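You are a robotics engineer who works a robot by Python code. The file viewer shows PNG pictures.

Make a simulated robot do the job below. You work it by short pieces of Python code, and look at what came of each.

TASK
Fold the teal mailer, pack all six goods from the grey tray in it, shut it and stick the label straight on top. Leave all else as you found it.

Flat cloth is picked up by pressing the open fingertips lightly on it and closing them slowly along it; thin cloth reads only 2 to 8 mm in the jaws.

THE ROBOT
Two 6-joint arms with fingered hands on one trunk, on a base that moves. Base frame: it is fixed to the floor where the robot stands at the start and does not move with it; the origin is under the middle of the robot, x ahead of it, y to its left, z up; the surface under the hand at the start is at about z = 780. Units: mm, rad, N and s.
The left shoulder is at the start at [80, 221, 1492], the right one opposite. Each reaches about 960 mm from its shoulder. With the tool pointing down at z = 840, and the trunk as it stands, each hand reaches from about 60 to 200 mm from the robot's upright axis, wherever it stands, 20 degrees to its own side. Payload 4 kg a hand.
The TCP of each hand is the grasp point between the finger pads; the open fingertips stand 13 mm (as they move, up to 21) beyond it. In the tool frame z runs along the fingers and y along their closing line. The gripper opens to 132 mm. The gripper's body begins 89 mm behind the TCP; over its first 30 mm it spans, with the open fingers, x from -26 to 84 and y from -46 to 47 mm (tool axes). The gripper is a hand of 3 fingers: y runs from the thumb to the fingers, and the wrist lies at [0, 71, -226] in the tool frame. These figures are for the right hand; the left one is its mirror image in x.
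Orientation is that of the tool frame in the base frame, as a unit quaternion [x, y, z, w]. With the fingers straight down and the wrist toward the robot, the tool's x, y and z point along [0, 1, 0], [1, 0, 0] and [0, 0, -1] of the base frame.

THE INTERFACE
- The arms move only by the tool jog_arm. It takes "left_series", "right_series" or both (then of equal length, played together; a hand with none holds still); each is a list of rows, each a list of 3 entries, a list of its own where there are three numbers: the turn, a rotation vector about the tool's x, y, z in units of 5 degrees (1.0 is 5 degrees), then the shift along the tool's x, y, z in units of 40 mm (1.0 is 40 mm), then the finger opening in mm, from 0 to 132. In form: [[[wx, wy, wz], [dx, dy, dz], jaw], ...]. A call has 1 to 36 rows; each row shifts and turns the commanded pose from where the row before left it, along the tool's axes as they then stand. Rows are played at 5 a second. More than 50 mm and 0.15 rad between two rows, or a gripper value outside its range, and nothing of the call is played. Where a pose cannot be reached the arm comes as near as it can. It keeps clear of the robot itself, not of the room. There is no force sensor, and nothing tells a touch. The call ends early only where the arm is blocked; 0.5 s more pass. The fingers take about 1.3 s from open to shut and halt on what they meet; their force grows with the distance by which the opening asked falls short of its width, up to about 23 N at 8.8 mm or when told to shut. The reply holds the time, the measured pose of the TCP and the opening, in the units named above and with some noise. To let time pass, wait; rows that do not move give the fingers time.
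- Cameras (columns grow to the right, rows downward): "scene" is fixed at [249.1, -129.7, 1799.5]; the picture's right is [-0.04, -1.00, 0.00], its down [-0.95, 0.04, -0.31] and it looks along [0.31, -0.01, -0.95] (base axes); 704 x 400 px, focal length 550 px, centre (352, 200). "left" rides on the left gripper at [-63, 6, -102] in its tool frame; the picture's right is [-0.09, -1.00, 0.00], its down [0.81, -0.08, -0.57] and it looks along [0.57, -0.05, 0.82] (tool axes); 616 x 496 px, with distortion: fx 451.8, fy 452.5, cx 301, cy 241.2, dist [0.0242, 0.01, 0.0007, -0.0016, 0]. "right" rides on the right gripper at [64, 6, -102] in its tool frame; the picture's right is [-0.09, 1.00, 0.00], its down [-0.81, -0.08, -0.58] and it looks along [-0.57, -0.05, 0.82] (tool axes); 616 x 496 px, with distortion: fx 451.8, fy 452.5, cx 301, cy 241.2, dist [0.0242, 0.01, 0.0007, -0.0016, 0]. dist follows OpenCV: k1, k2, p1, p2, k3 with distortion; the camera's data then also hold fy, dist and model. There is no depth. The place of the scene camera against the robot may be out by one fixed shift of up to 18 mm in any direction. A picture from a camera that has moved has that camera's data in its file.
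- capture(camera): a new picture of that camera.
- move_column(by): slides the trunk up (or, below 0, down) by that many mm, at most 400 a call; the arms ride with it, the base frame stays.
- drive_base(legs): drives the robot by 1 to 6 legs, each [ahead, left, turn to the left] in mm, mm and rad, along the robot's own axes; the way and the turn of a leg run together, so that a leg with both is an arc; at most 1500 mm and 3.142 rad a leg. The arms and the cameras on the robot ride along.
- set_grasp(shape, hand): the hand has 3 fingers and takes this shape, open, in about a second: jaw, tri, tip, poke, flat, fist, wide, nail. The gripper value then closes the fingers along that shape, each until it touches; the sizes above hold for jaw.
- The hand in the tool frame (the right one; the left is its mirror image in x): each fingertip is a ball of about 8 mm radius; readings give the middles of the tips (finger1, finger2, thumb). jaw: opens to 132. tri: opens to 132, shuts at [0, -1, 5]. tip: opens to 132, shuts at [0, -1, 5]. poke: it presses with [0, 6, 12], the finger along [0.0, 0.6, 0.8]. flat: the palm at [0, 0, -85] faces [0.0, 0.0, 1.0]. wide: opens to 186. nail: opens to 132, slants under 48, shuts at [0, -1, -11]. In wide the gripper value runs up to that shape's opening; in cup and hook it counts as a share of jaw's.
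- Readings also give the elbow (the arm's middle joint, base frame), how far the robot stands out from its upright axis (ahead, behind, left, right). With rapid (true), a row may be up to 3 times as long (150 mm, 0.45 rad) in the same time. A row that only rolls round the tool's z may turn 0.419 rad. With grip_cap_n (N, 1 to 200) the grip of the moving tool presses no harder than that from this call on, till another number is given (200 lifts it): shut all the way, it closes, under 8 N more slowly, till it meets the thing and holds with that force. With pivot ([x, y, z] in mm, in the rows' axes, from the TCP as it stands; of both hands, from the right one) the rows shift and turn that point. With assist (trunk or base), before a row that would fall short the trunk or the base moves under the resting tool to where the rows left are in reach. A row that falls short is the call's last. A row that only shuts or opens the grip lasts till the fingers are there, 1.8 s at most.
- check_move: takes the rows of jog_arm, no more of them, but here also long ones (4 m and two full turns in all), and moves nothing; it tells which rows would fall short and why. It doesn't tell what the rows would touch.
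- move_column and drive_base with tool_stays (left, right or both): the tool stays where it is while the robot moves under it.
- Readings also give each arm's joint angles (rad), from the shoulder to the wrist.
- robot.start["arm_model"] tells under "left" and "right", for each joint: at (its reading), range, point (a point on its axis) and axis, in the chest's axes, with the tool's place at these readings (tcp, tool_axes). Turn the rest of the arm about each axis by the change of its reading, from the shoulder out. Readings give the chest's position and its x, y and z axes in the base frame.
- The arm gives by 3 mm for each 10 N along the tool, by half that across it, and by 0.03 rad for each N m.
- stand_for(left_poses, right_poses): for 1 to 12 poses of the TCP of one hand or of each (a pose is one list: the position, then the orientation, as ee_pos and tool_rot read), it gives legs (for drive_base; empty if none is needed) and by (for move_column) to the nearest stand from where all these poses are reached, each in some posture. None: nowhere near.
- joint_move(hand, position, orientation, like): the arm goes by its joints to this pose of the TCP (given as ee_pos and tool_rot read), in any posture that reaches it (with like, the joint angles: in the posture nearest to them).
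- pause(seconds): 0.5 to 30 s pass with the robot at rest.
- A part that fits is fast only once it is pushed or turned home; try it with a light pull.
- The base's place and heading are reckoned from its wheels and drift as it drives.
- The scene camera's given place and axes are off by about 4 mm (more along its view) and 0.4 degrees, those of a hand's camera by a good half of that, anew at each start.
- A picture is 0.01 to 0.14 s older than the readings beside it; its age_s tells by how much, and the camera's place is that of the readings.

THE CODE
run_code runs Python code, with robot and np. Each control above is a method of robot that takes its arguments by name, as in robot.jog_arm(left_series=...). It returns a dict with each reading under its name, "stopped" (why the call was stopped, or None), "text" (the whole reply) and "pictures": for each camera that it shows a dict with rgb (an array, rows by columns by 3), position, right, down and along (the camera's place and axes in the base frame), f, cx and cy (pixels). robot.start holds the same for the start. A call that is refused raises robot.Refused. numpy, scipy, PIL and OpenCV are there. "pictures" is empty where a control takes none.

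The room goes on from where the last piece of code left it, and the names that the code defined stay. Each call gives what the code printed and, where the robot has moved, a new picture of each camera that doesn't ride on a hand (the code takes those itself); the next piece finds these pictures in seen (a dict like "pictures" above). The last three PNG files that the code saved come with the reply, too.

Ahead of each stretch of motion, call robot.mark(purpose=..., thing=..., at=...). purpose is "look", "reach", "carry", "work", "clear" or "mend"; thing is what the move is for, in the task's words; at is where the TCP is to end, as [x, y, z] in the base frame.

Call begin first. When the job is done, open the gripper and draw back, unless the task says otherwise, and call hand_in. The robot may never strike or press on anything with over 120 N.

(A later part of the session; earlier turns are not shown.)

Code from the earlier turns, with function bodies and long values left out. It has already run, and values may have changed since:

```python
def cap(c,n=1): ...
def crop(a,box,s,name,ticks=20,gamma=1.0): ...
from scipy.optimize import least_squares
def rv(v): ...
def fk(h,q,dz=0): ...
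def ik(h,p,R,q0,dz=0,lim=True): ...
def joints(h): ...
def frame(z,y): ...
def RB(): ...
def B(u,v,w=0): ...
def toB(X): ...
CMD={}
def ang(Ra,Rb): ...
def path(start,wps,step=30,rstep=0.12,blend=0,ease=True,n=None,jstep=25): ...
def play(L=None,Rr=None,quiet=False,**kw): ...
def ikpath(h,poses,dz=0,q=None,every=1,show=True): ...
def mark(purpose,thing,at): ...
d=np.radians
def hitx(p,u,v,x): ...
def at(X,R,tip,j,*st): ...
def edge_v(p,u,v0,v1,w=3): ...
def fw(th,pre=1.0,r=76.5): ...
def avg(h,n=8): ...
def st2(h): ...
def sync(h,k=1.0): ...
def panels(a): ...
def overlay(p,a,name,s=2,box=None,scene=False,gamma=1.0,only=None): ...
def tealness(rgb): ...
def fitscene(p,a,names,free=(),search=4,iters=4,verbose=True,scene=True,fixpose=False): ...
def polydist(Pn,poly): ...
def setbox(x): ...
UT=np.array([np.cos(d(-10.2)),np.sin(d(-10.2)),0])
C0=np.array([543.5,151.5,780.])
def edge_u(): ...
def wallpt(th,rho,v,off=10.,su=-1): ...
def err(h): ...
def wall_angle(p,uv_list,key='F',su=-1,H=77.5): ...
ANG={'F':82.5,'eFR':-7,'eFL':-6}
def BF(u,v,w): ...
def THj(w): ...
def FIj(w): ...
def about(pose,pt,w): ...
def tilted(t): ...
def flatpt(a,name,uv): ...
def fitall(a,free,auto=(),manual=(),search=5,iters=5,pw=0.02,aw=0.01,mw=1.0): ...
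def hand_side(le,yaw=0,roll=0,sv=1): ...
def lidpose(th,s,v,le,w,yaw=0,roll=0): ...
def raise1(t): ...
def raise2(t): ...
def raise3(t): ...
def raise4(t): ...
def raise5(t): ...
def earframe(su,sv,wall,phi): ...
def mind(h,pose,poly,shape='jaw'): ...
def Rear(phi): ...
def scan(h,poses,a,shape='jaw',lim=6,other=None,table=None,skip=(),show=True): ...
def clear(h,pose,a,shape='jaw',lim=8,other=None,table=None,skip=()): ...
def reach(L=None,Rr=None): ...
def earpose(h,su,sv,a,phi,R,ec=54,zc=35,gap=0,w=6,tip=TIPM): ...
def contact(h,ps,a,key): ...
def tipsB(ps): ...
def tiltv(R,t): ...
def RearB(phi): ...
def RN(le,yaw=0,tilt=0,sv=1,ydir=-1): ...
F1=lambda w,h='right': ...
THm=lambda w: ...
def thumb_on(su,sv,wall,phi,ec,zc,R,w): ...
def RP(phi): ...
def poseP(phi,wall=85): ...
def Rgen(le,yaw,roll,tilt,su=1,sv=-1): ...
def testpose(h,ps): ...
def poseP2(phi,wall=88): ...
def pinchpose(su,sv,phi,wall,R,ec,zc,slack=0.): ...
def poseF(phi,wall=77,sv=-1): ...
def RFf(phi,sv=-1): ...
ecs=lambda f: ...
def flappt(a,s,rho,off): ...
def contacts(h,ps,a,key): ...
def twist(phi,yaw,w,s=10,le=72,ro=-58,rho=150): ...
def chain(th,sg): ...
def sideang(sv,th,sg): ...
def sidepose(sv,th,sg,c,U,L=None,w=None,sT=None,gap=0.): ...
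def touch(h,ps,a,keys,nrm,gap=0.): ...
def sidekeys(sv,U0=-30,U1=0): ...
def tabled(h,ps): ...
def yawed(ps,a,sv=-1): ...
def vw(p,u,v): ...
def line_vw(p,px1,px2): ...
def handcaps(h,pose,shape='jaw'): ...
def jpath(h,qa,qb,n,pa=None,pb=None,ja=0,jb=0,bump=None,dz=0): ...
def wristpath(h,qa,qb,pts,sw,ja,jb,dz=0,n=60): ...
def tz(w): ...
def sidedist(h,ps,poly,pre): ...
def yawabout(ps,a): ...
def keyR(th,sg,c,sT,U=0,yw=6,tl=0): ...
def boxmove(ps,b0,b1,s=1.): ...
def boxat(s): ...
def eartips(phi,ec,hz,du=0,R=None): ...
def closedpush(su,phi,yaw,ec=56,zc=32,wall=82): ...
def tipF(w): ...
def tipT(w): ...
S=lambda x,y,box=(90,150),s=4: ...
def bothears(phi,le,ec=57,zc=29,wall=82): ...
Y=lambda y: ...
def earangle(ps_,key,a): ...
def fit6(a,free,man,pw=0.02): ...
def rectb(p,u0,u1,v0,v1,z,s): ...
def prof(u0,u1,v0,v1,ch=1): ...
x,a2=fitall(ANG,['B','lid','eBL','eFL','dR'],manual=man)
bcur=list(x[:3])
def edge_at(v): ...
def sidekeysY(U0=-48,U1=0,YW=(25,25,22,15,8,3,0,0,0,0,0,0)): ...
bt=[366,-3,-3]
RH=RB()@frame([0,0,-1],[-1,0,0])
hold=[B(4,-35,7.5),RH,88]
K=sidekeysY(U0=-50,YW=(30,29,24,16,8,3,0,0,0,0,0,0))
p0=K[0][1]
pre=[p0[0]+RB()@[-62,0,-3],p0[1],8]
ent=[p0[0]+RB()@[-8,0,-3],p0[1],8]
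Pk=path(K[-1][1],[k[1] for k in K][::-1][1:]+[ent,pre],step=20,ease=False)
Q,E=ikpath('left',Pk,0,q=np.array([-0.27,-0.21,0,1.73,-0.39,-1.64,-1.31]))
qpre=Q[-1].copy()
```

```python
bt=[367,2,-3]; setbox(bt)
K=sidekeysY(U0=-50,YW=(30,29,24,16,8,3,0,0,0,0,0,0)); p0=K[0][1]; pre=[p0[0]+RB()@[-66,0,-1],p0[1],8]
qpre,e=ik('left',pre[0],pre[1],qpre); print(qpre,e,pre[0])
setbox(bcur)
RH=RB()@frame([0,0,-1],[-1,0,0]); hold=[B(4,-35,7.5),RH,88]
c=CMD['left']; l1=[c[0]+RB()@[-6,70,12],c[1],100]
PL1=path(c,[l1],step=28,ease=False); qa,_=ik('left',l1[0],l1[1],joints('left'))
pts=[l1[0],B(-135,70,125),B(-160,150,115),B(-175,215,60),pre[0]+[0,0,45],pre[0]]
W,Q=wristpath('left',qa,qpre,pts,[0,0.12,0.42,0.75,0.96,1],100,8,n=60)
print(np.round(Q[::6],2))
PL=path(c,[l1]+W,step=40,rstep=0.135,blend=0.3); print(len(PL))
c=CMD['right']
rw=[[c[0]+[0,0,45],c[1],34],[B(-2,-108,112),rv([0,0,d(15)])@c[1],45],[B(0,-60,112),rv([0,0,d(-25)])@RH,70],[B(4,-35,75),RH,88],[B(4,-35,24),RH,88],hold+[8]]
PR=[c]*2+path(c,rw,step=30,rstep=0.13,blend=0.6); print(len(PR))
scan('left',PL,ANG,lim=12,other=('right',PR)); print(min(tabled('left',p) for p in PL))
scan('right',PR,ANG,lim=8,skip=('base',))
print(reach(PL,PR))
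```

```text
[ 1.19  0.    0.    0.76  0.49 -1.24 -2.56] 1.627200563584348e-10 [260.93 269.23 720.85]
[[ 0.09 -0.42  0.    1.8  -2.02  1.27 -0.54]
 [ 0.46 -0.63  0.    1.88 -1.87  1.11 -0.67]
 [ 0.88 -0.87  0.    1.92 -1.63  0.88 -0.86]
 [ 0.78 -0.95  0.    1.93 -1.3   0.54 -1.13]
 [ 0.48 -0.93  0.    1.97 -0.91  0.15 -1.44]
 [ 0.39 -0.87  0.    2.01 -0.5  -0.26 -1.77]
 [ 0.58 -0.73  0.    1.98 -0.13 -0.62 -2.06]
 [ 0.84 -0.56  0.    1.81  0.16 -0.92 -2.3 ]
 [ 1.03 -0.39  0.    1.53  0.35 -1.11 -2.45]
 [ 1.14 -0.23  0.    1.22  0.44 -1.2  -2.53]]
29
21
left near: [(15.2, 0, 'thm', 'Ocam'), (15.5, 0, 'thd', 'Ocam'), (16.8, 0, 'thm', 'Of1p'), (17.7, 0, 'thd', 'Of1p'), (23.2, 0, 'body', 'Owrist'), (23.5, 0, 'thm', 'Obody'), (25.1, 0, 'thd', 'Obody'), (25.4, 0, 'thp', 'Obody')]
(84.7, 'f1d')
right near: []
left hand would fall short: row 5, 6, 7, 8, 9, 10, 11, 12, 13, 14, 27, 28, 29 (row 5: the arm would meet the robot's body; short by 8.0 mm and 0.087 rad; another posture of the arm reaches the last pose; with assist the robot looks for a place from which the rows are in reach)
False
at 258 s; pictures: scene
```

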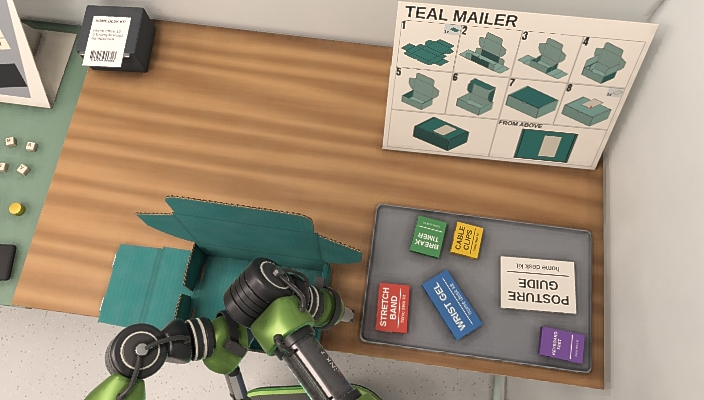

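```python
def jpath(h,Qs,J,n=60,dz=0,sm=0.12):
    Qs=np.array(Qs,float); dd=np.r_[0,np.cumsum(np.abs(np.diff(Qs,axis=0)).max(1))]; dd/=dd[-1]; out=[];QQ=[]
    for s in np.arange(1,n+1)/n:
        ss=np.clip(s+np.linspace(-1,1,9)*min(sm,s,1-s),0,1); q=np.array([np.interp(ss,dd,Qs[:,i]).mean() for i in range(7)])
        p,R,_=fk(h,q,dz); out.append([p,R,float(np.interp(s,dd,J))]); QQ.append(q)
    return out,np.array(QQ)
c=CMD['left']; l1=[c[0]+RB()@[4,80,14],c[1],100]; qa,_=ik('left',l1[0],l1[1],joints('left')); print(qa)
Qs=[qa,[0.35,-0.33,0,1.72,-1.75,1.0,-0.65],[0.62,-0.33,0,1.62,-0.8,-0.1,-1.5],[1.1,-0.22,0,1.32,0.35,-1.2,-2.45],qpre]
W,Q=jpath('left',Qs,[100,80,40,8,8])
for p in W[::5]+[W[-1]]: print(toB(p[0]),p[0],tabled('left',p),clear('left',p,ANG,lim=25)[:1])
PL=path(c,[l1]+W[:-1]+[pre],step=42,rstep=0.135,blend=0.3); print(len(PL))
print(reach(PL,PR))
```

```text
[ 0.07 -0.35  0.    1.76 -2.05  1.33 -0.53]
[-86.91   5.02 118.72] [303.58  54.1  898.72] (109.9, 'thd') []
[  1.74  69.08 140.38] [402.68 100.36 920.38] (106.9, 'f2d') []
[ 54.34 154.67 156.36] [470.41 174.56 936.36] (118.9, 'f2d') [(-9.6, 'thd', 'dL')]
[ 69.46 245.47 156.54] [502.32 260.9  936.54] (119.5, 'f2d') []
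[ 49.48 328.27 135.43] [498.24 345.99 915.43] (101.6, 'f2d') []
[  0.43 390.16  92.33] [461.69 415.98 872.33] (63.5, 'f2d') []
[-63.73 414.83  35.46] [403.3  452.26 815.46] (13.2, 'f2d') []
[-123.25  396.89  -18.91] [341.47 445.81 761.09] (33.9, 'f1d') []
[-160.06  345.64  -51.23] [295.69 402.39 728.77] (71.0, 'f1d') []
[-170.91  288.78  -58.03] [274.36 348.58 721.97] (83.9, 'f1d') []
[-170.35  248.35  -55.97] [267.31 308.76 724.03] (85.2, 'f1d') []
[-168.86  223.22  -56.25] [264.06 283.8  723.75] (84.6, 'f1d') []
[-169.2   208.32  -59.15] [260.93 269.23 720.85] (85.4, 'f1d') []
33
right hand would fall short: row 4 (row 4: joint 5 at its end (1 is at the shoulder); short by 17.0 mm and 0.0 rad; the last pose is in reach with the trunk moved by -50.0 mm; with assist the robot looks for a place from which the rows are in reach)
False
at 258 s; pictures: scene
```

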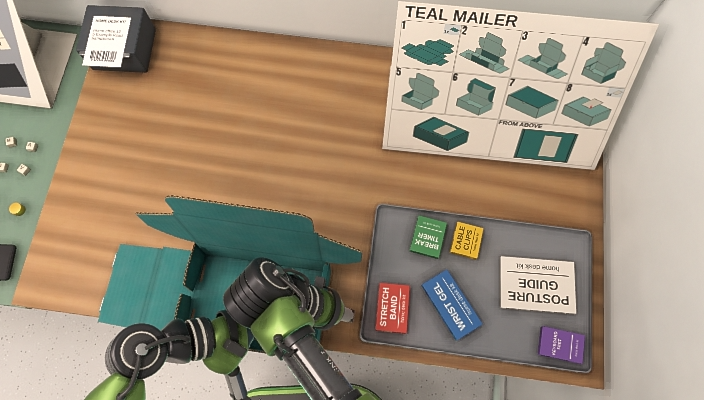

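```python
def optflip(h,qa,qb,pen,N=10,dz=0,wq=120):
    s=np.linspace(0,1,N+2)[:,None]; Q0=qa+(qb-qa)*s; idx=[0,1,3,4,5,6]
    def mk(x): Q=Q0.copy(); Q[1:-1,idx]+=x.reshape(N,6); return Q
    def f(x):
        Q=mk(x); F=[fk(h,q,dz) for q in Q]; P=np.array([k[0] for k in F]); sg=1 if h=='left' else -1
        r=[np.diff(P,axis=0).ravel(),wq*np.diff(Q,axis=0).ravel(),1.0*np.diff(P,2,axis=0).ravel()]
        r.append([200*ang(F[i][1],F[i+1][1]) for i in range(N+1)])
        r.append(3000*np.maximum(0,-0.37-1.5*np.maximum(0,0.1-sg*Q[1:-1,0])-Q[1:-1,1]))
        r.append([pen(k[0],k[1]) for k in F[1:-1]])
        return np.concatenate(r)
    return mk(least_squares(f,np.zeros(N*6),max_nfev=40).x)
KEYP=np.array([[0,0,5],[0,45,-40],[0,-50,-40],[-66,6,-110],[0,0,-115]])
def pen(p,R):
    X=p+KEYP@R.T; du=np.maximum(-191-(X-C0)@UT,0); dz=np.maximum(X[:,2]-780,0); t=np.sqrt(du**2+dz**2)
    Xb=toB(X); bx=np.sqrt(np.maximum(-85-Xb[:,0],0)**2+np.maximum(Xb[:,1]-125,0)**2+np.maximum(Xb[:,2]-80,0)**2)
    ld=np.sqrt(np.maximum(80-Xb[:,0],0)**2+np.maximum(Xb[:,1]-180,0)**2)
    return 10*(np.maximum(0,62-t).sum()+np.maximum(0,35-bx).sum()+np.maximum(0,55-ld).sum())
Qo=optflip('left',qa,qpre,pen); print(np.round(Qo,2))
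W,Q=jpath('left',Qo,np.interp(np.arange(12),[0,2,8,11],[100,95,8,8]),sm=0.05)
for p in W[::5]+[W[-1]]: print(toB(p[0]),tabled('left',p),clear('left',p,ANG,lim=25)[:1])
PL=path(c,[l1]+W[:-1]+[pre],step=42,rstep=0.135,blend=0.3); print(len(PL))
cr=CMD['right']; ru=lambda a:rv(RB()[:,0]*d(a))
rw=[[cr[0]+[0,0,40],rv([0,0,d(12)])@ru(7)@cr[1],36],[B(-2,-108,110),rv([0,0,d(30)])@ru(10)@cr[1],45],[B(0,-60,112),rv([0,0,d(-25)])@ru(4)@RH,70],[B(4,-35,75),RH,88],[B(4,-35,24),RH,88],hold+[8]]
PR=[cr]*2+path(cr,rw,step=30,rstep=0.13,blend=0.6); print(len(PR))
scan('left',PL,ANG,lim=12,other=('right',PR)); scan('right',PR,ANG,lim=8,skip=('base',)); ikpath('right',PR)
print(reach(PL,PR))
```

```text
[[ 0.07 -0.35  0.    1.76 -2.05  1.33 -0.53]
 [ 0.34 -0.37  0.    1.75 -1.93  1.25 -0.64]
 [ 0.53 -0.37  0.    1.69 -1.77  1.1  -0.75]
 [ 0.58 -0.37  0.    1.59 -1.54  0.84 -0.91]
 [ 0.52 -0.37  0.    1.52 -1.22  0.51 -1.12]
 [ 0.43 -0.37  0.    1.53 -0.83  0.14 -1.36]
 [ 0.4  -0.37  0.    1.66 -0.4  -0.28 -1.66]
 [ 0.53 -0.37  0.    1.77 -0.06 -0.66 -1.95]
 [ 0.75 -0.37  0.    1.8   0.19 -0.96 -2.17]
 [ 0.95 -0.31  0.    1.61  0.35 -1.15 -2.33]
 [ 1.09 -0.18  0.    1.25  0.45 -1.26 -2.45]
 [ 1.19  0.    0.    0.76  0.49 -1.24 -2.56]]
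[-97.71   8.76 115.57] (105.5, 'thd') []
[-44.19  83.32 117.56] (93.3, 'f2d') [(12.7, 'f2d', 'F')]
[ -0.15 160.23 106.88] (71.2, 'f2d') [(10.3, 'f2d', 'eFL')]
[ 21.55 213.14  90.09] (55.9, 'f2d') []
[ 29.08 252.63  77.77] (47.2, 'f2d') []
[ 25.33 283.38  69.65] (43.5, 'f2d') []
[ 10.12 300.56  65.17] (44.2, 'f2d') []
[-21.03 305.93  62.23] (45.8, 'thd') []
[-68.54 296.72  55.24] (36.6, 'thd') []
[-119.01  271.38   19.97] (43.6, 'f1d') []
[-144.22  246.36  -17.42] (60.1, 'f1d') []
[-159.21  226.27  -46.04] (75.2, 'f1d') []
[-169.2   208.32  -59.15] (85.4, 'f1d') []
29
20
left near: [(3.7, 7, 'f2d', 'eFL'), (4.8, 6, 'f2d', 'F'), (9.5, 7, 'f2m', 'F'), (9.7, 7, 'f2m', 'eFL'), (14.3, 0, 'thm', 'Of1p'), (15.0, 0, 'thd', 'Of1p'), (16.9, 0, 'thm', 'Ocam'), (17.0, 0, 'thd', 'Ocam')]
right near: []
right ik err max 0.0 at 17 min [-0.77 -0.16  0.    1.46 -0.67 -1.94 -2.05] max [-0.58 -0.03  0.    1.86 -0.51 -1.04 -0.78] end [-0.77 -0.09  0.    1.46 -0.66 -1.04 -1.94]
True
at 258 s; pictures: scene
```

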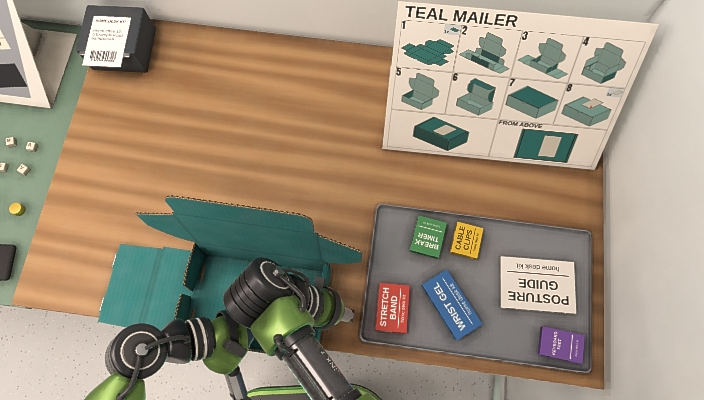

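```python
Qo2=Qo.copy(); Qo2[1:6,3]+=[0.04,0.06,0.06,0.04,0.02]
W,Q=jpath('left',Qo2,np.interp(np.arange(12),[0,2,8,11],[100,95,8,8]),sm=0.05)
PL=path(c,[l1]+W[:-1]+[pre],step=42,rstep=0.135,blend=0.3)
m=scan('left',PL,ANG,lim=12,other=('right',PR)); ok=reach(PL,PR); print(m,ok,len(PL))
if ok and m>10:
    mark('reach','teal mailer left side wall',pre[0])
    r=play(PL,PR); print(r['left_fingertips'])
    ps=cap('scene',2); pl=cap('left',1)
    overlay(ps,ANG,'A_s.png',s=4,box=(70,150,390,390),scene=True); overlay(pl,ANG,'A_l.png',s=2)
```

```text
left near: [(14.2, 0, 'thm', 'Of1p'), (14.9, 0, 'thd', 'Of1p'), (16.6, 0, 'thm', 'Ocam'), (16.8, 0, 'thd', 'Ocam'), (21.5, 0, 'thm', 'Obody'), (22.1, 0, 'body', 'Owrist'), (23.1, 0, 'thd', 'Obody'), (23.9, 0, 'thp', 'Obody')]
14.2 True 30
left B [-168.68  209.2   -60.8 ] err(B) [ 0.51  0.88 -1.65] rot err [-0.17 -0.12  0.18] w 7.3 wide q [ 1.2  -0.    0.    0.76  0.48 -1.25 -2.57]
   tipsB [[-173.5, 195.7, -50.7], [-154.9, 210.7, -49.5], [-168.1, 208.4, -74.5]]
right B [  4.77 -34.56  15.2 ] err(B) [0.77 0.44 7.7 ] rot err [-0.   -0.    0.11] w 86.5 jaw q [-0.77 -0.1   0.    1.51 -0.65 -1.06 -1.96]
   tipsB [[-48.7, -46.7, 11.2], [-48.5, -22.2, 11.1], [57.6, -35.1, 11.7]]
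t 264.9 stopped None chest z 1491.6
[[-12.1, 11.7, 5.1], [11.8, 12.7, 4.4], [0.0, -13.1, 4.2]]
at 265 s; pictures: scene, A_s.png, A_l.png
```

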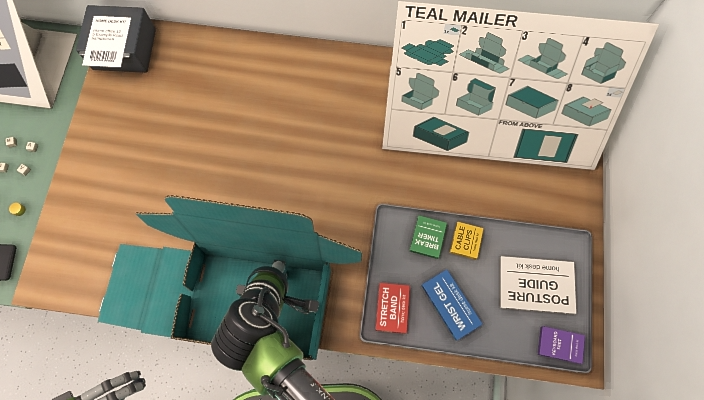

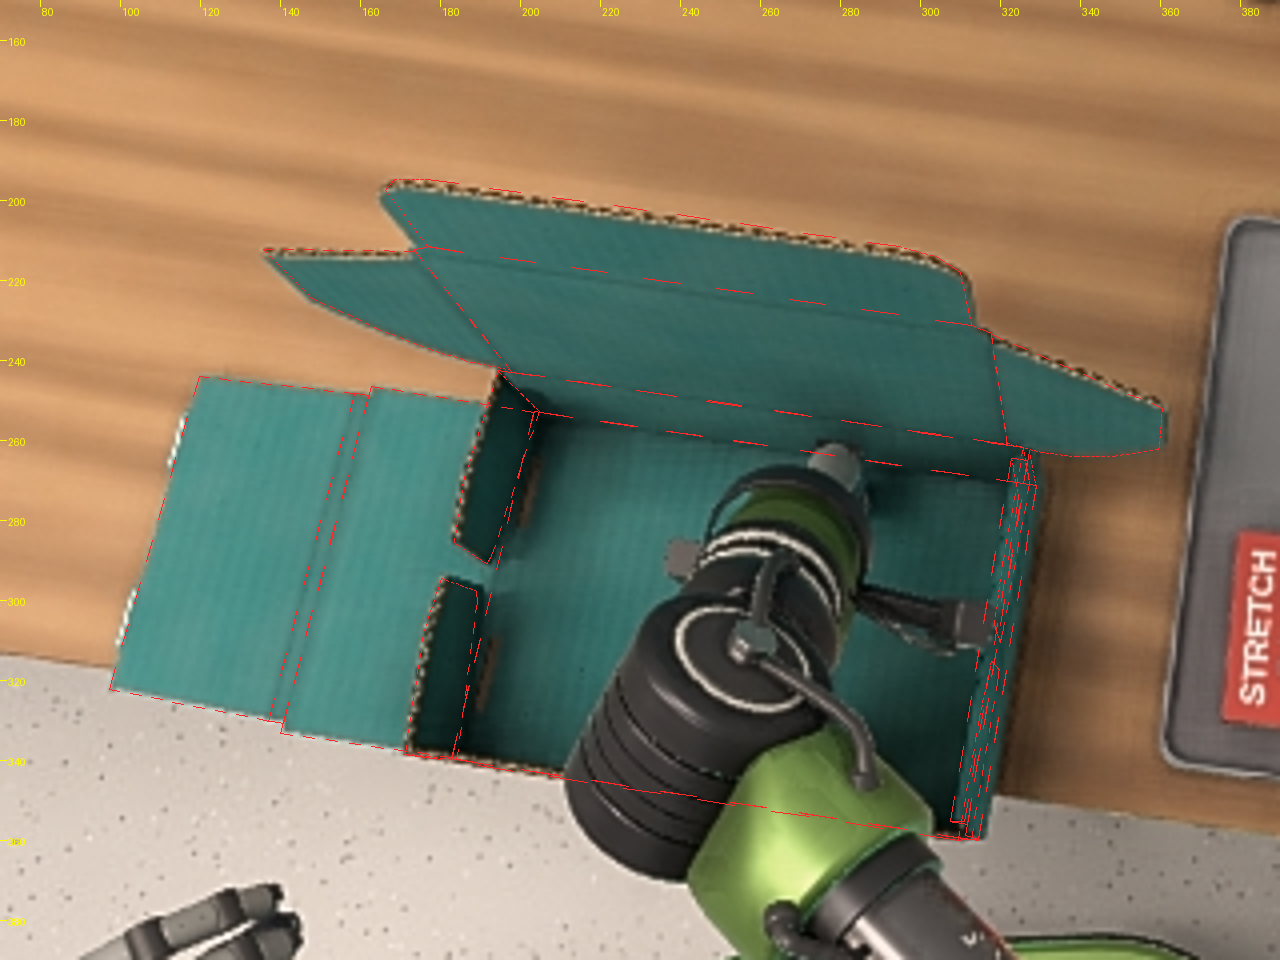

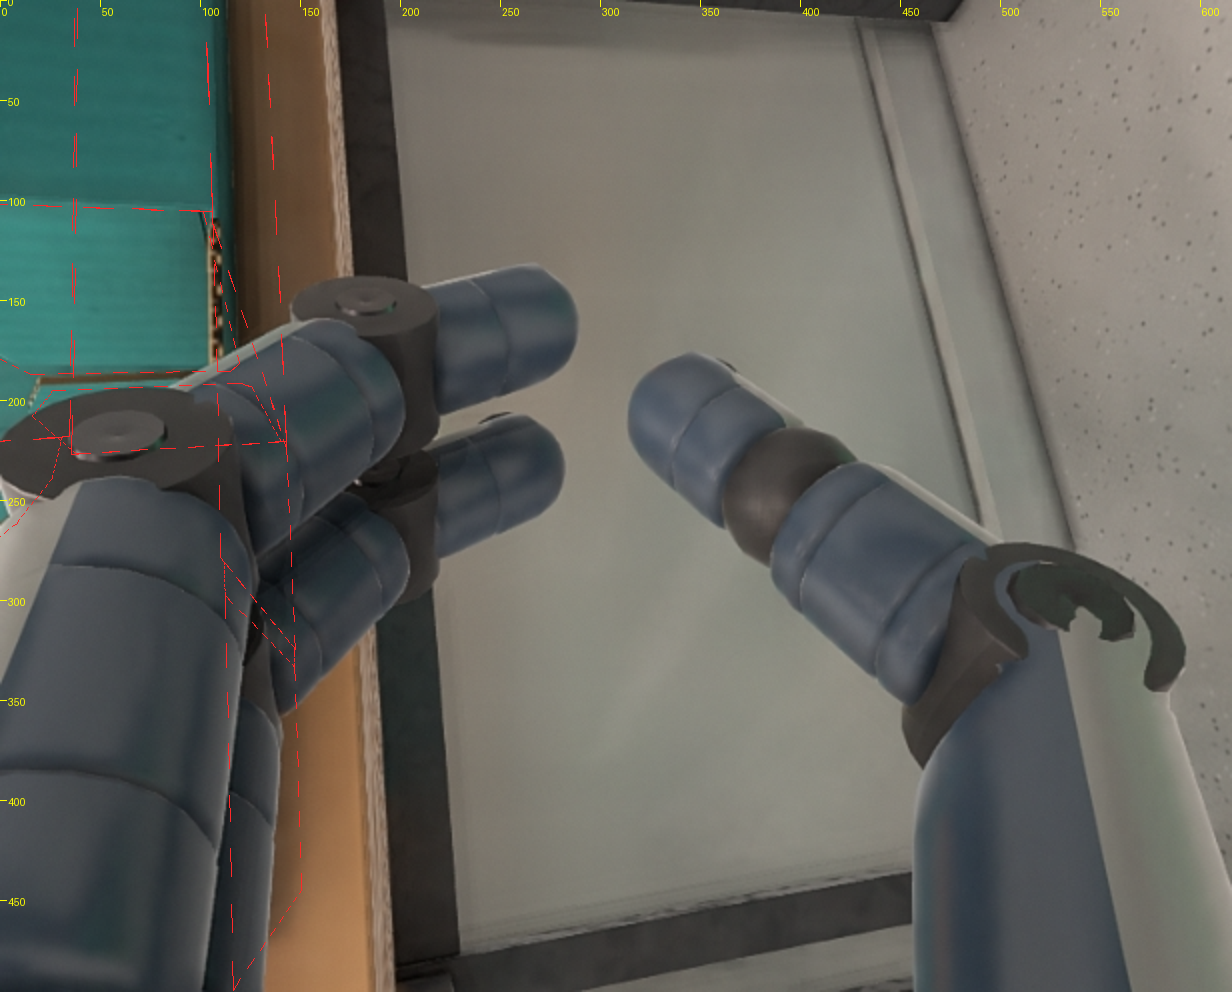

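```python
h0=CMD['right']; h0=[h0[0]+[0,0,2.5],h0[1],h0[2]]
h1=boxmove(h0,np.array(bcur),np.array(bt,float),1.04); h2=[h1[0]-[0,0,2.5],h1[1],h1[2]]
PR=path(CMD['right'],[h0+[4],h1,h2+[4]],step=10,rstep=0.035,blend=0.3); print(len(PR),reach(None,PR))
mark('carry','teal mailer',h2[0])
play(None,PR); setbox(bt)
ps=cap('scene',3); pl=cap('left',1)
x,a2=fitall(ANG,['B','lid'],auto=[(ps,True,['iL','sL','lid','tuck','dL','dR'])],search=5)
setbox(x); ANG.update({k:float(v) for k,v in a2.items()})
overlay(ps,ANG,'A_s.png',s=4,box=(90,160,410,400),scene=True); overlay(pl,ANG,'A_l.png',s=2)
```

```text
7 True
right B [ -4.49 -63.31  16.5 ] err(B) [2.22 5.8  9.  ] rot err [ 0.8   0.13 -0.64] w 86.1 jaw q [-0.72 -0.2   0.    1.61 -0.58 -0.94 -2.13]
   tipsB [[-54.7, -82.2, 11.2], [-57.1, -58.1, 11.5], [47.9, -57.0, 13.0]]
t 266.6 stopped None chest z 1491.7
fit [368.2  21.2  -5.8] {'B': 83.7, 'lid': 2.2} n 68 rms 1.65 manual []
at 267 s; pictures: scene, A_s.png, A_l.png
```

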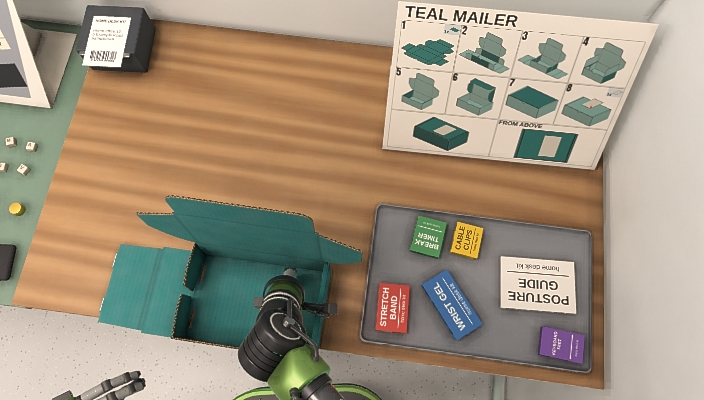

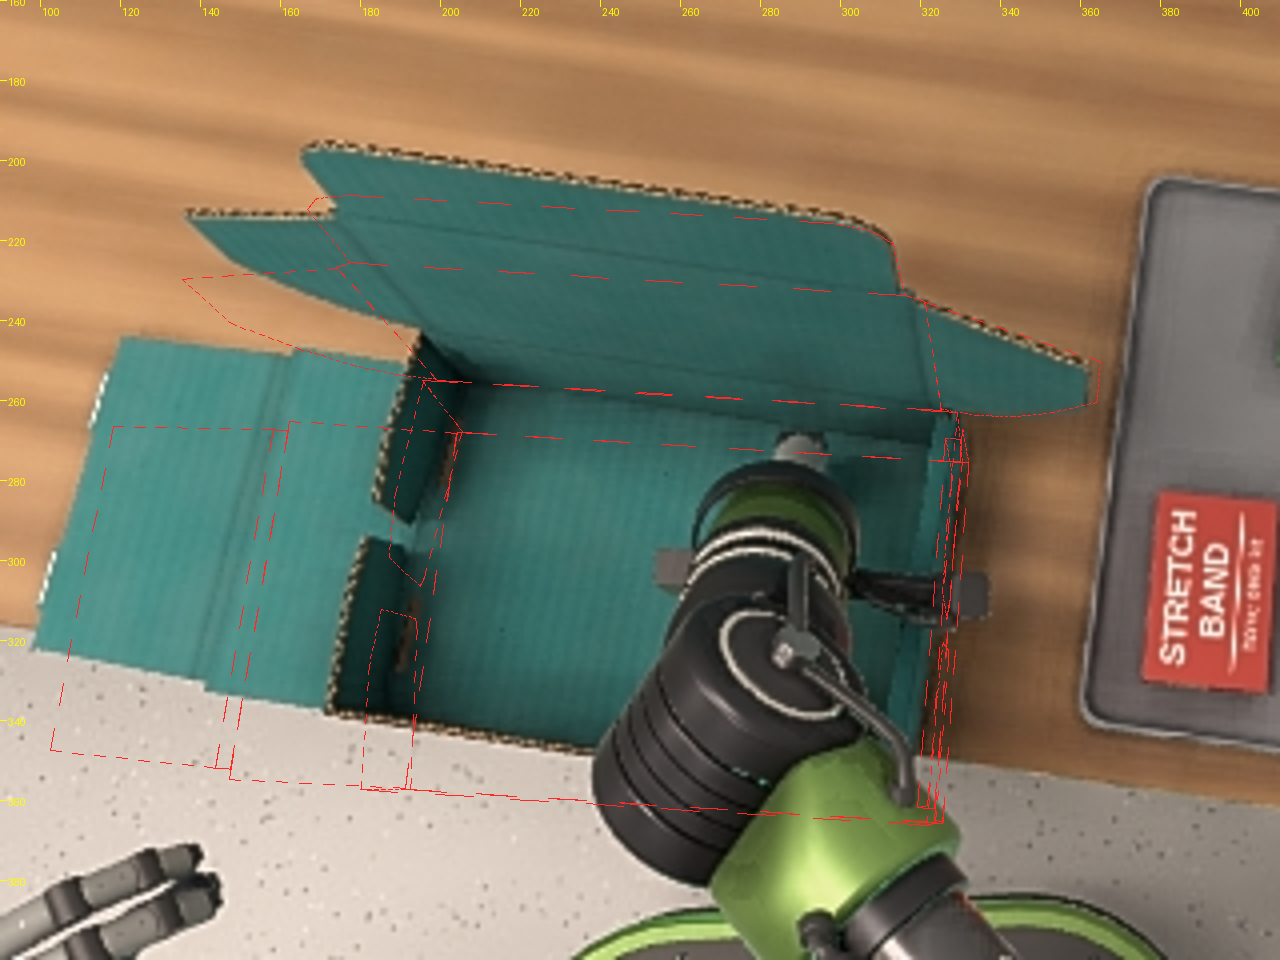

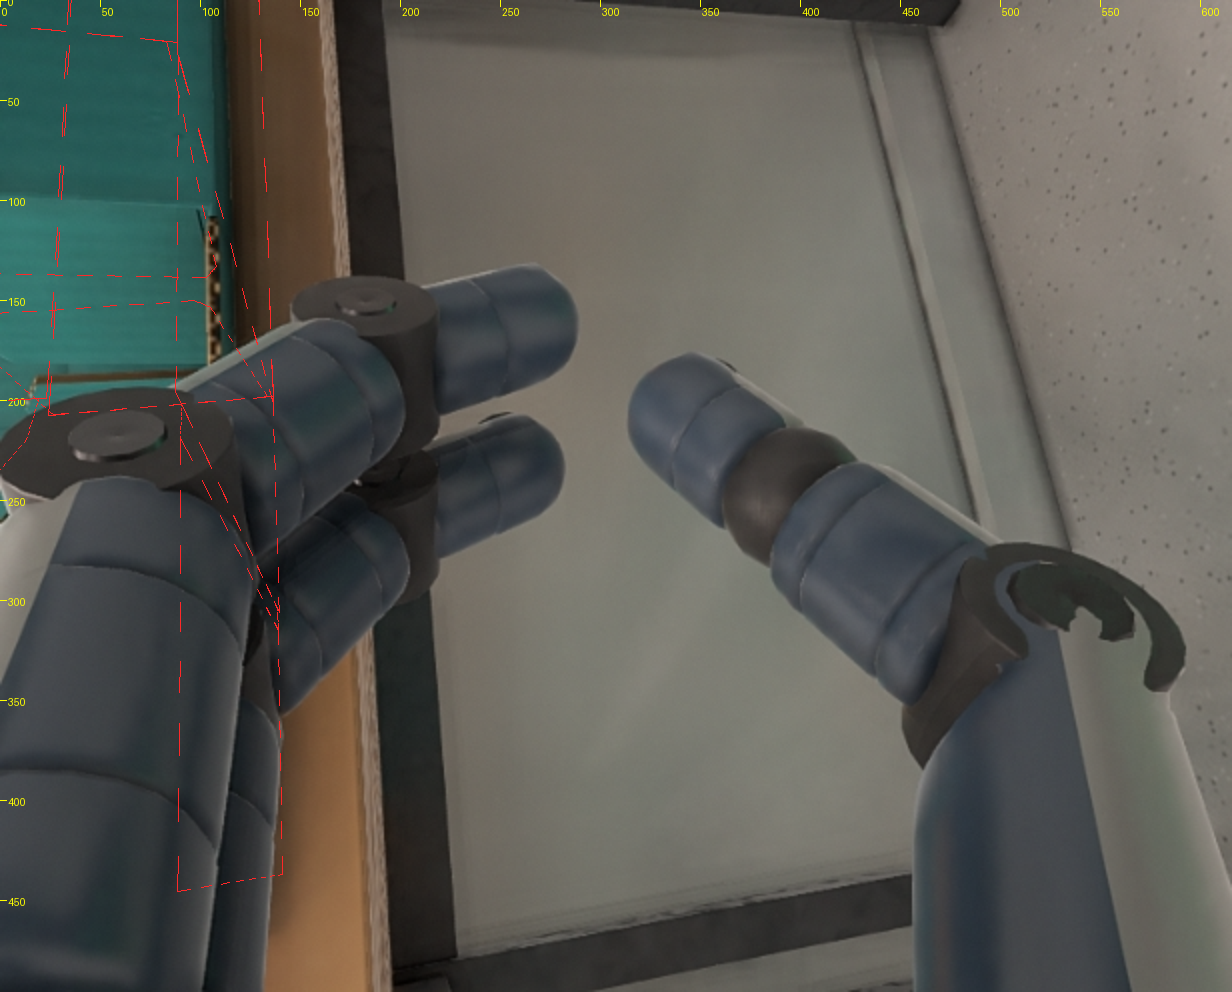

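```python
setbox(bcur); ANG.update(B=88.6,lid=-2.9)
x,a2=fitall(ANG,['B','lid'],auto=[(ps,True,['iL','sL','lid','tuck','dL','dR'])],search=3)
setbox(x); bcur=list(x[:3]); ANG.update({k:float(v) for k,v in a2.items()})
RH=RB()@frame([0,0,-1],[-1,0,0])
g0=[B(-0.5,-18,19.5),RH,112]; g1=[g0[0],RH,129]
c=CMD['right']; up=[c[0]+[0,0,13],c[1],90]
PR=path(c,[up+[7],g0],step=18,blend=0.4)+[[g0[0],RH,122],g1,g1]
print(clear('right',g1,ANG,lim=6),reach(None,PR))
mark('mend','teal mailer',g0[0])
r=play(None,PR); print(r['right_fingertips'])
pr=cap('right',1); overlay(pr,ANG,'A_r.png',s=2)
```

```text
fit [388.4  31.3 -10.6] {'B': 88.6, 'lid': -1.7} n 170 rms 0.75 manual []
[(-2.2, 'thd', 'B'), (-1.4, 'f1d', 'F'), (-1.4, 'f2d', 'F'), (1.8, 'f1m', 'F'), (1.8, 'f2m', 'F'), (2.7, 'thm', 'B'), (3.5, 'thd', 'base'), (3.7, 'f1d', 'base')] True
right B [  0.8  -17.67  19.9 ] err(B) [1.3  0.33 0.4 ] rot err [-0.16 -0.01  0.02] w 130.4 jaw q [-0.81 -0.08  0.    1.5  -0.65 -1.09 -1.93]
   tipsB [[-70.6, -29.8, 14.8], [-70.8, -5.8, 14.3], [73.9, -17.5, 15.1]]
t 269.3 stopped None chest z 1492.1
[[12.1, 71.4, 5.1], [-11.9, 71.6, 5.5], [-0.2, -73.1, 4.8]]
at 270 s; pictures: scene, A_r.png
```

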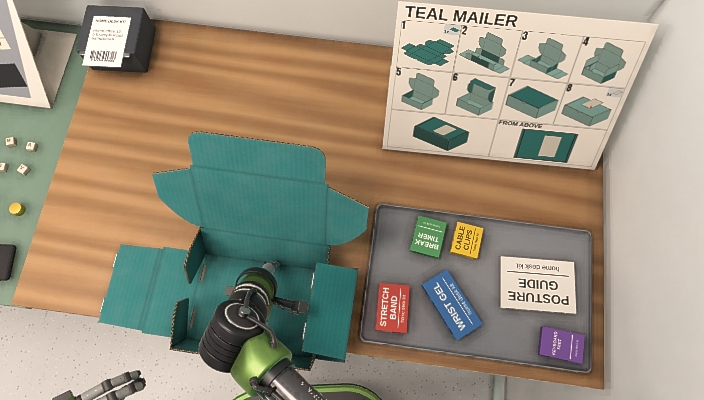

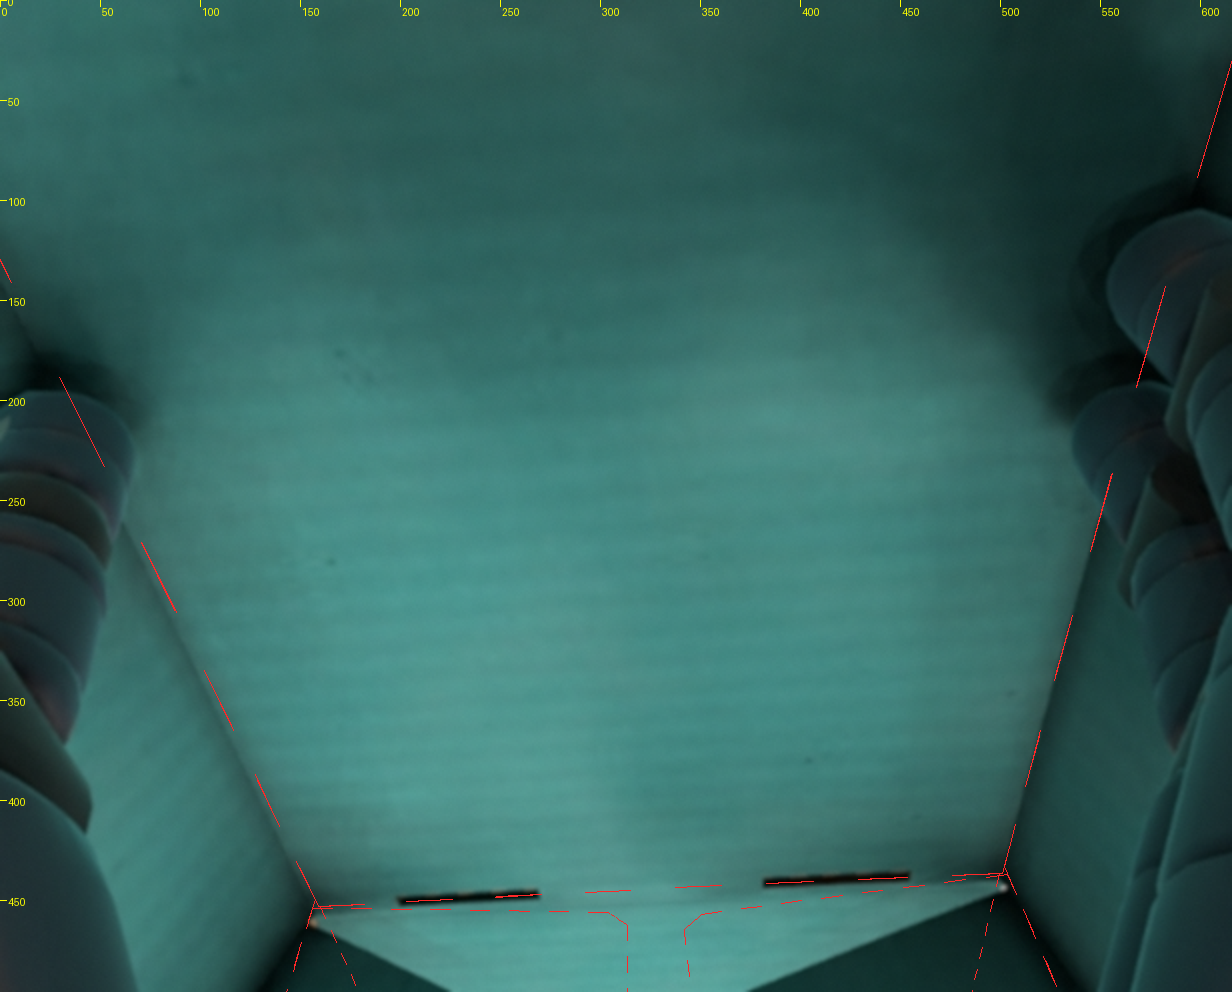

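```python
ps=cap('scene',3); pl=cap('left',1)
crop(ps,(90,110,400,390),4,'A_s.png',ticks=20); crop(pl,(0,0,300,496),2,'A_l.png',ticks=50)
```

```text
at 270 s; pictures: A_s.png, A_l.png
```

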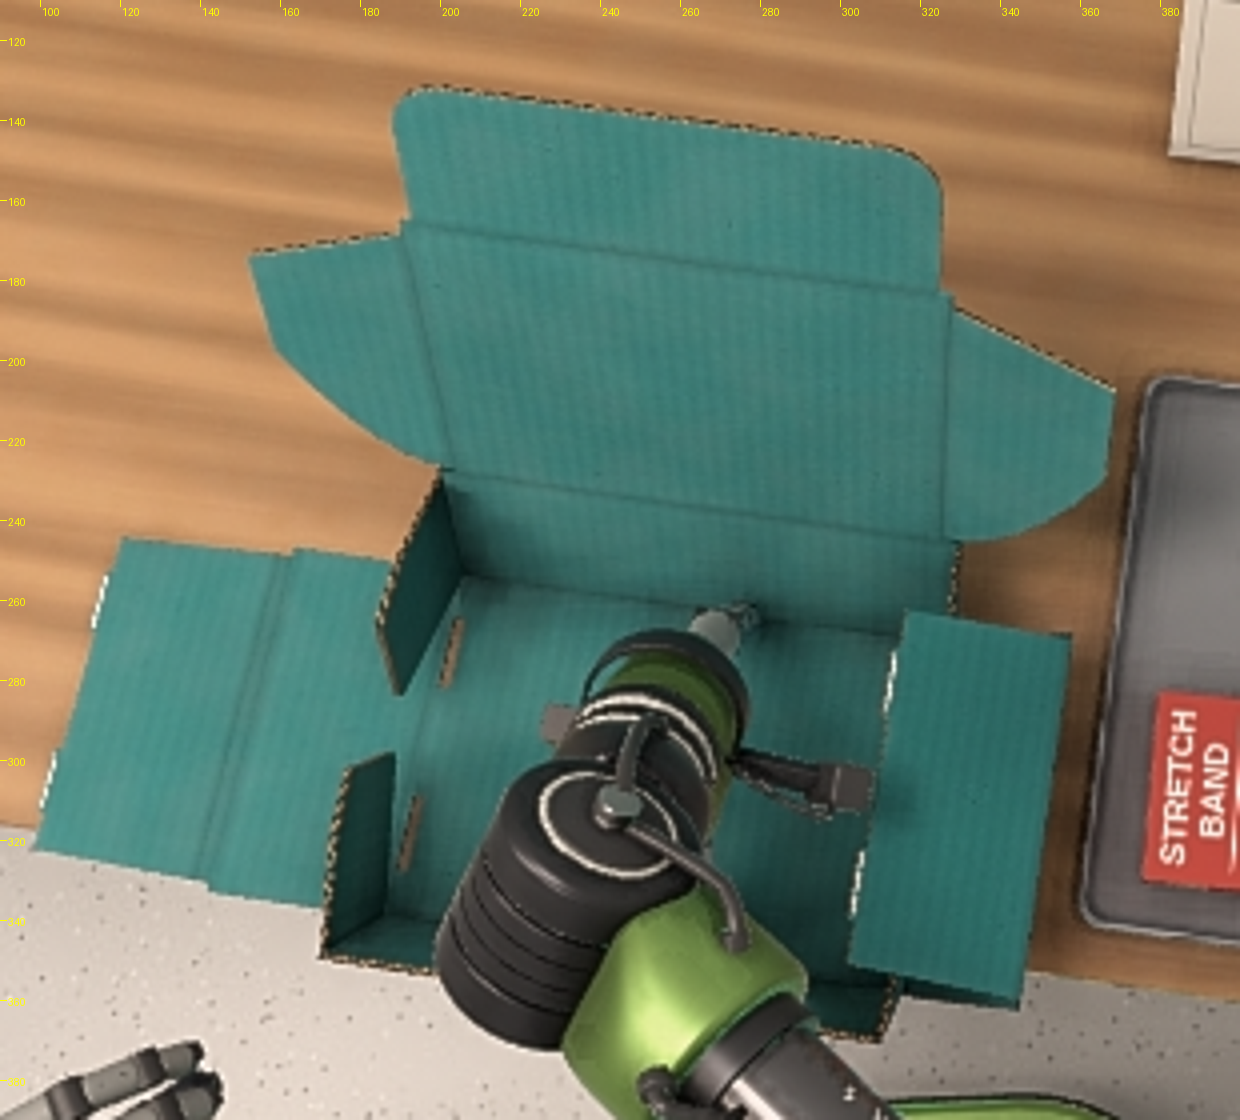

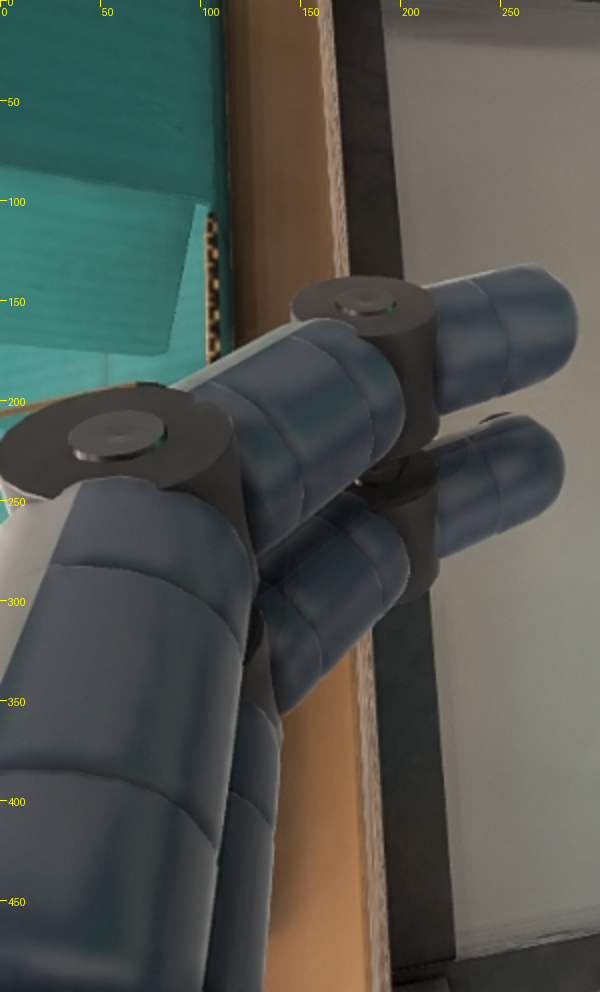

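```python
S2_=lambda x,y:S(x,y,(90,110),4)
man=[(ps,True,'iL',(73.5,281),S2_(123,537)),(ps,True,'iL',(-73.5,281),S2_(33,850)),(ps,True,'sL',(81,199),S2_(294,548)),(ps,True,'lid',(305,110),S2_(402,220)),(ps,True,'dL',(281,177.5),S2_(249,254)),
 (ps,True,'dR',(281,-177.5),S2_(1116,389)),(ps,True,'lid',(305,-110),S2_(953,297)),(ps,True,'eFL',(-138,191.5),S2_(345,769)),(ps,True,'eBL',(138,191.5),S2_(380,620)),(ps,True,'eBL',(85.5,191.5),S2_(401,695)),(ps,True,'eFL',(-85.5,191.5),S2_(393,753)),(ps,True,'B',(156.5,117),S2_(443,470)),(ps,True,'B',(156.5,-117),S2_(960,542)),
 (ps,True,'F',(-156.5,117),S2_(321,957)),(ps,True,'F',(-156.5,-117),S2_(880,1040)),(ps,True,'base',(80.5,120),S2_(461,575)),
 (ps,True,'iR',(73.5,-281),S2_(906,611)),(ps,True,'iR',(-73.5,-281),S2_(850,962)),(ps,True,'sR',(81,-199),S2_(1072,634)),(ps,True,'sR',(-81,-199),S2_(1019,1009))]
a0=dict(ANG,F=72,B=70,sR=50,rR=60,iR=60)
x,a2=fitall(a0,['F','B','lid','eBL','eFL','dR','sR','iR'],manual=man)
overlay(ps,a2,'A_s.png',s=4,box=(90,110,400,390),scene=True)
```

```text
fit [388.9  30.5 -10.5] {'F': 74.7, 'B': 65.1, 'lid': -0.8, 'eBL': 86.0, 'eFL': 84.3, 'dR': 10.8, 'sR': 48.6, 'iR': 47.1} n 0 rms 0.18 manual [-0.2  0.3  0.4  0.3  0.2 -0.4  1.   1.8  1.  -1.3 -1.  -0.2  0.1  1.   0.7  0.2  0.2  1.3 -0.3 -0.2 -0.9  0.2 -0.5 -0.4 -0.3 -0.4  0.3 -0.1 -0.3 -0.1 -0.8 -1.1  0.2 -0.5 -0.4  0.5  0.2 -0.6  0.1
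  0.6]
at 270 s; pictures: A_s.png
```

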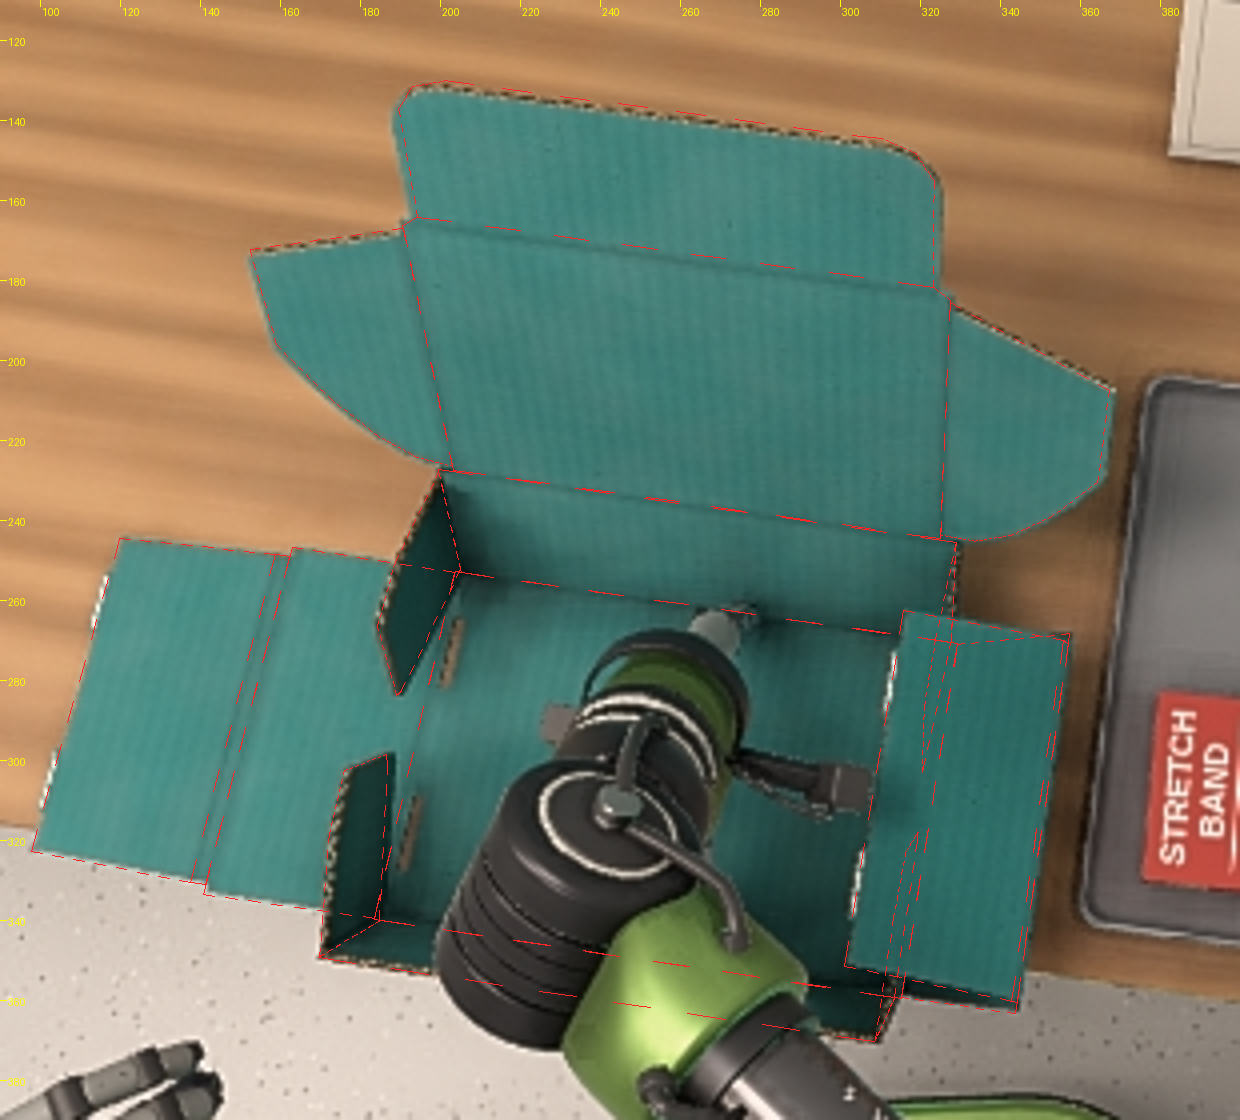

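```python
setbox(x); bcur=list(x[:3]); ANG.update({k:float(v) for k,v in a2.items()})
c=CMD['right']; up=[c[0]+RB()@[-4,0,95],c[1],80]
PR=[[c[0],c[1],105]]+path([c[0],c[1],105],[[c[0]+[0,0,15],c[1],85],up],step=28,blend=0.4)
print(reach(None,PR))
mark('mend','teal mailer right side wall',up[0])
play(None,PR)
ps=cap('scene',3); pr=cap('right',1)
overlay(ps,ANG,'A_s.png',s=4,box=(90,110,400,390),scene=True); overlay(pr,ANG,'A_r.png',s=2)
```

```text
True
right B [ -6.41 -18.34 115.  ] err(B) [-1.16 -1.07  0.5 ] rot err [-0.15 -0.18  0.11] w 79.6 jaw q [-0.83 -0.12  0.    1.82 -0.6  -1.32 -2.09]
   tipsB [[-54.5, -30.3, 110.0], [-55.0, -6.3, 109.6], [42.7, -18.6, 111.8]]
t 272.4 stopped None chest z 1492.1
at 272 s; pictures: scene, A_s.png, A_r.png
```

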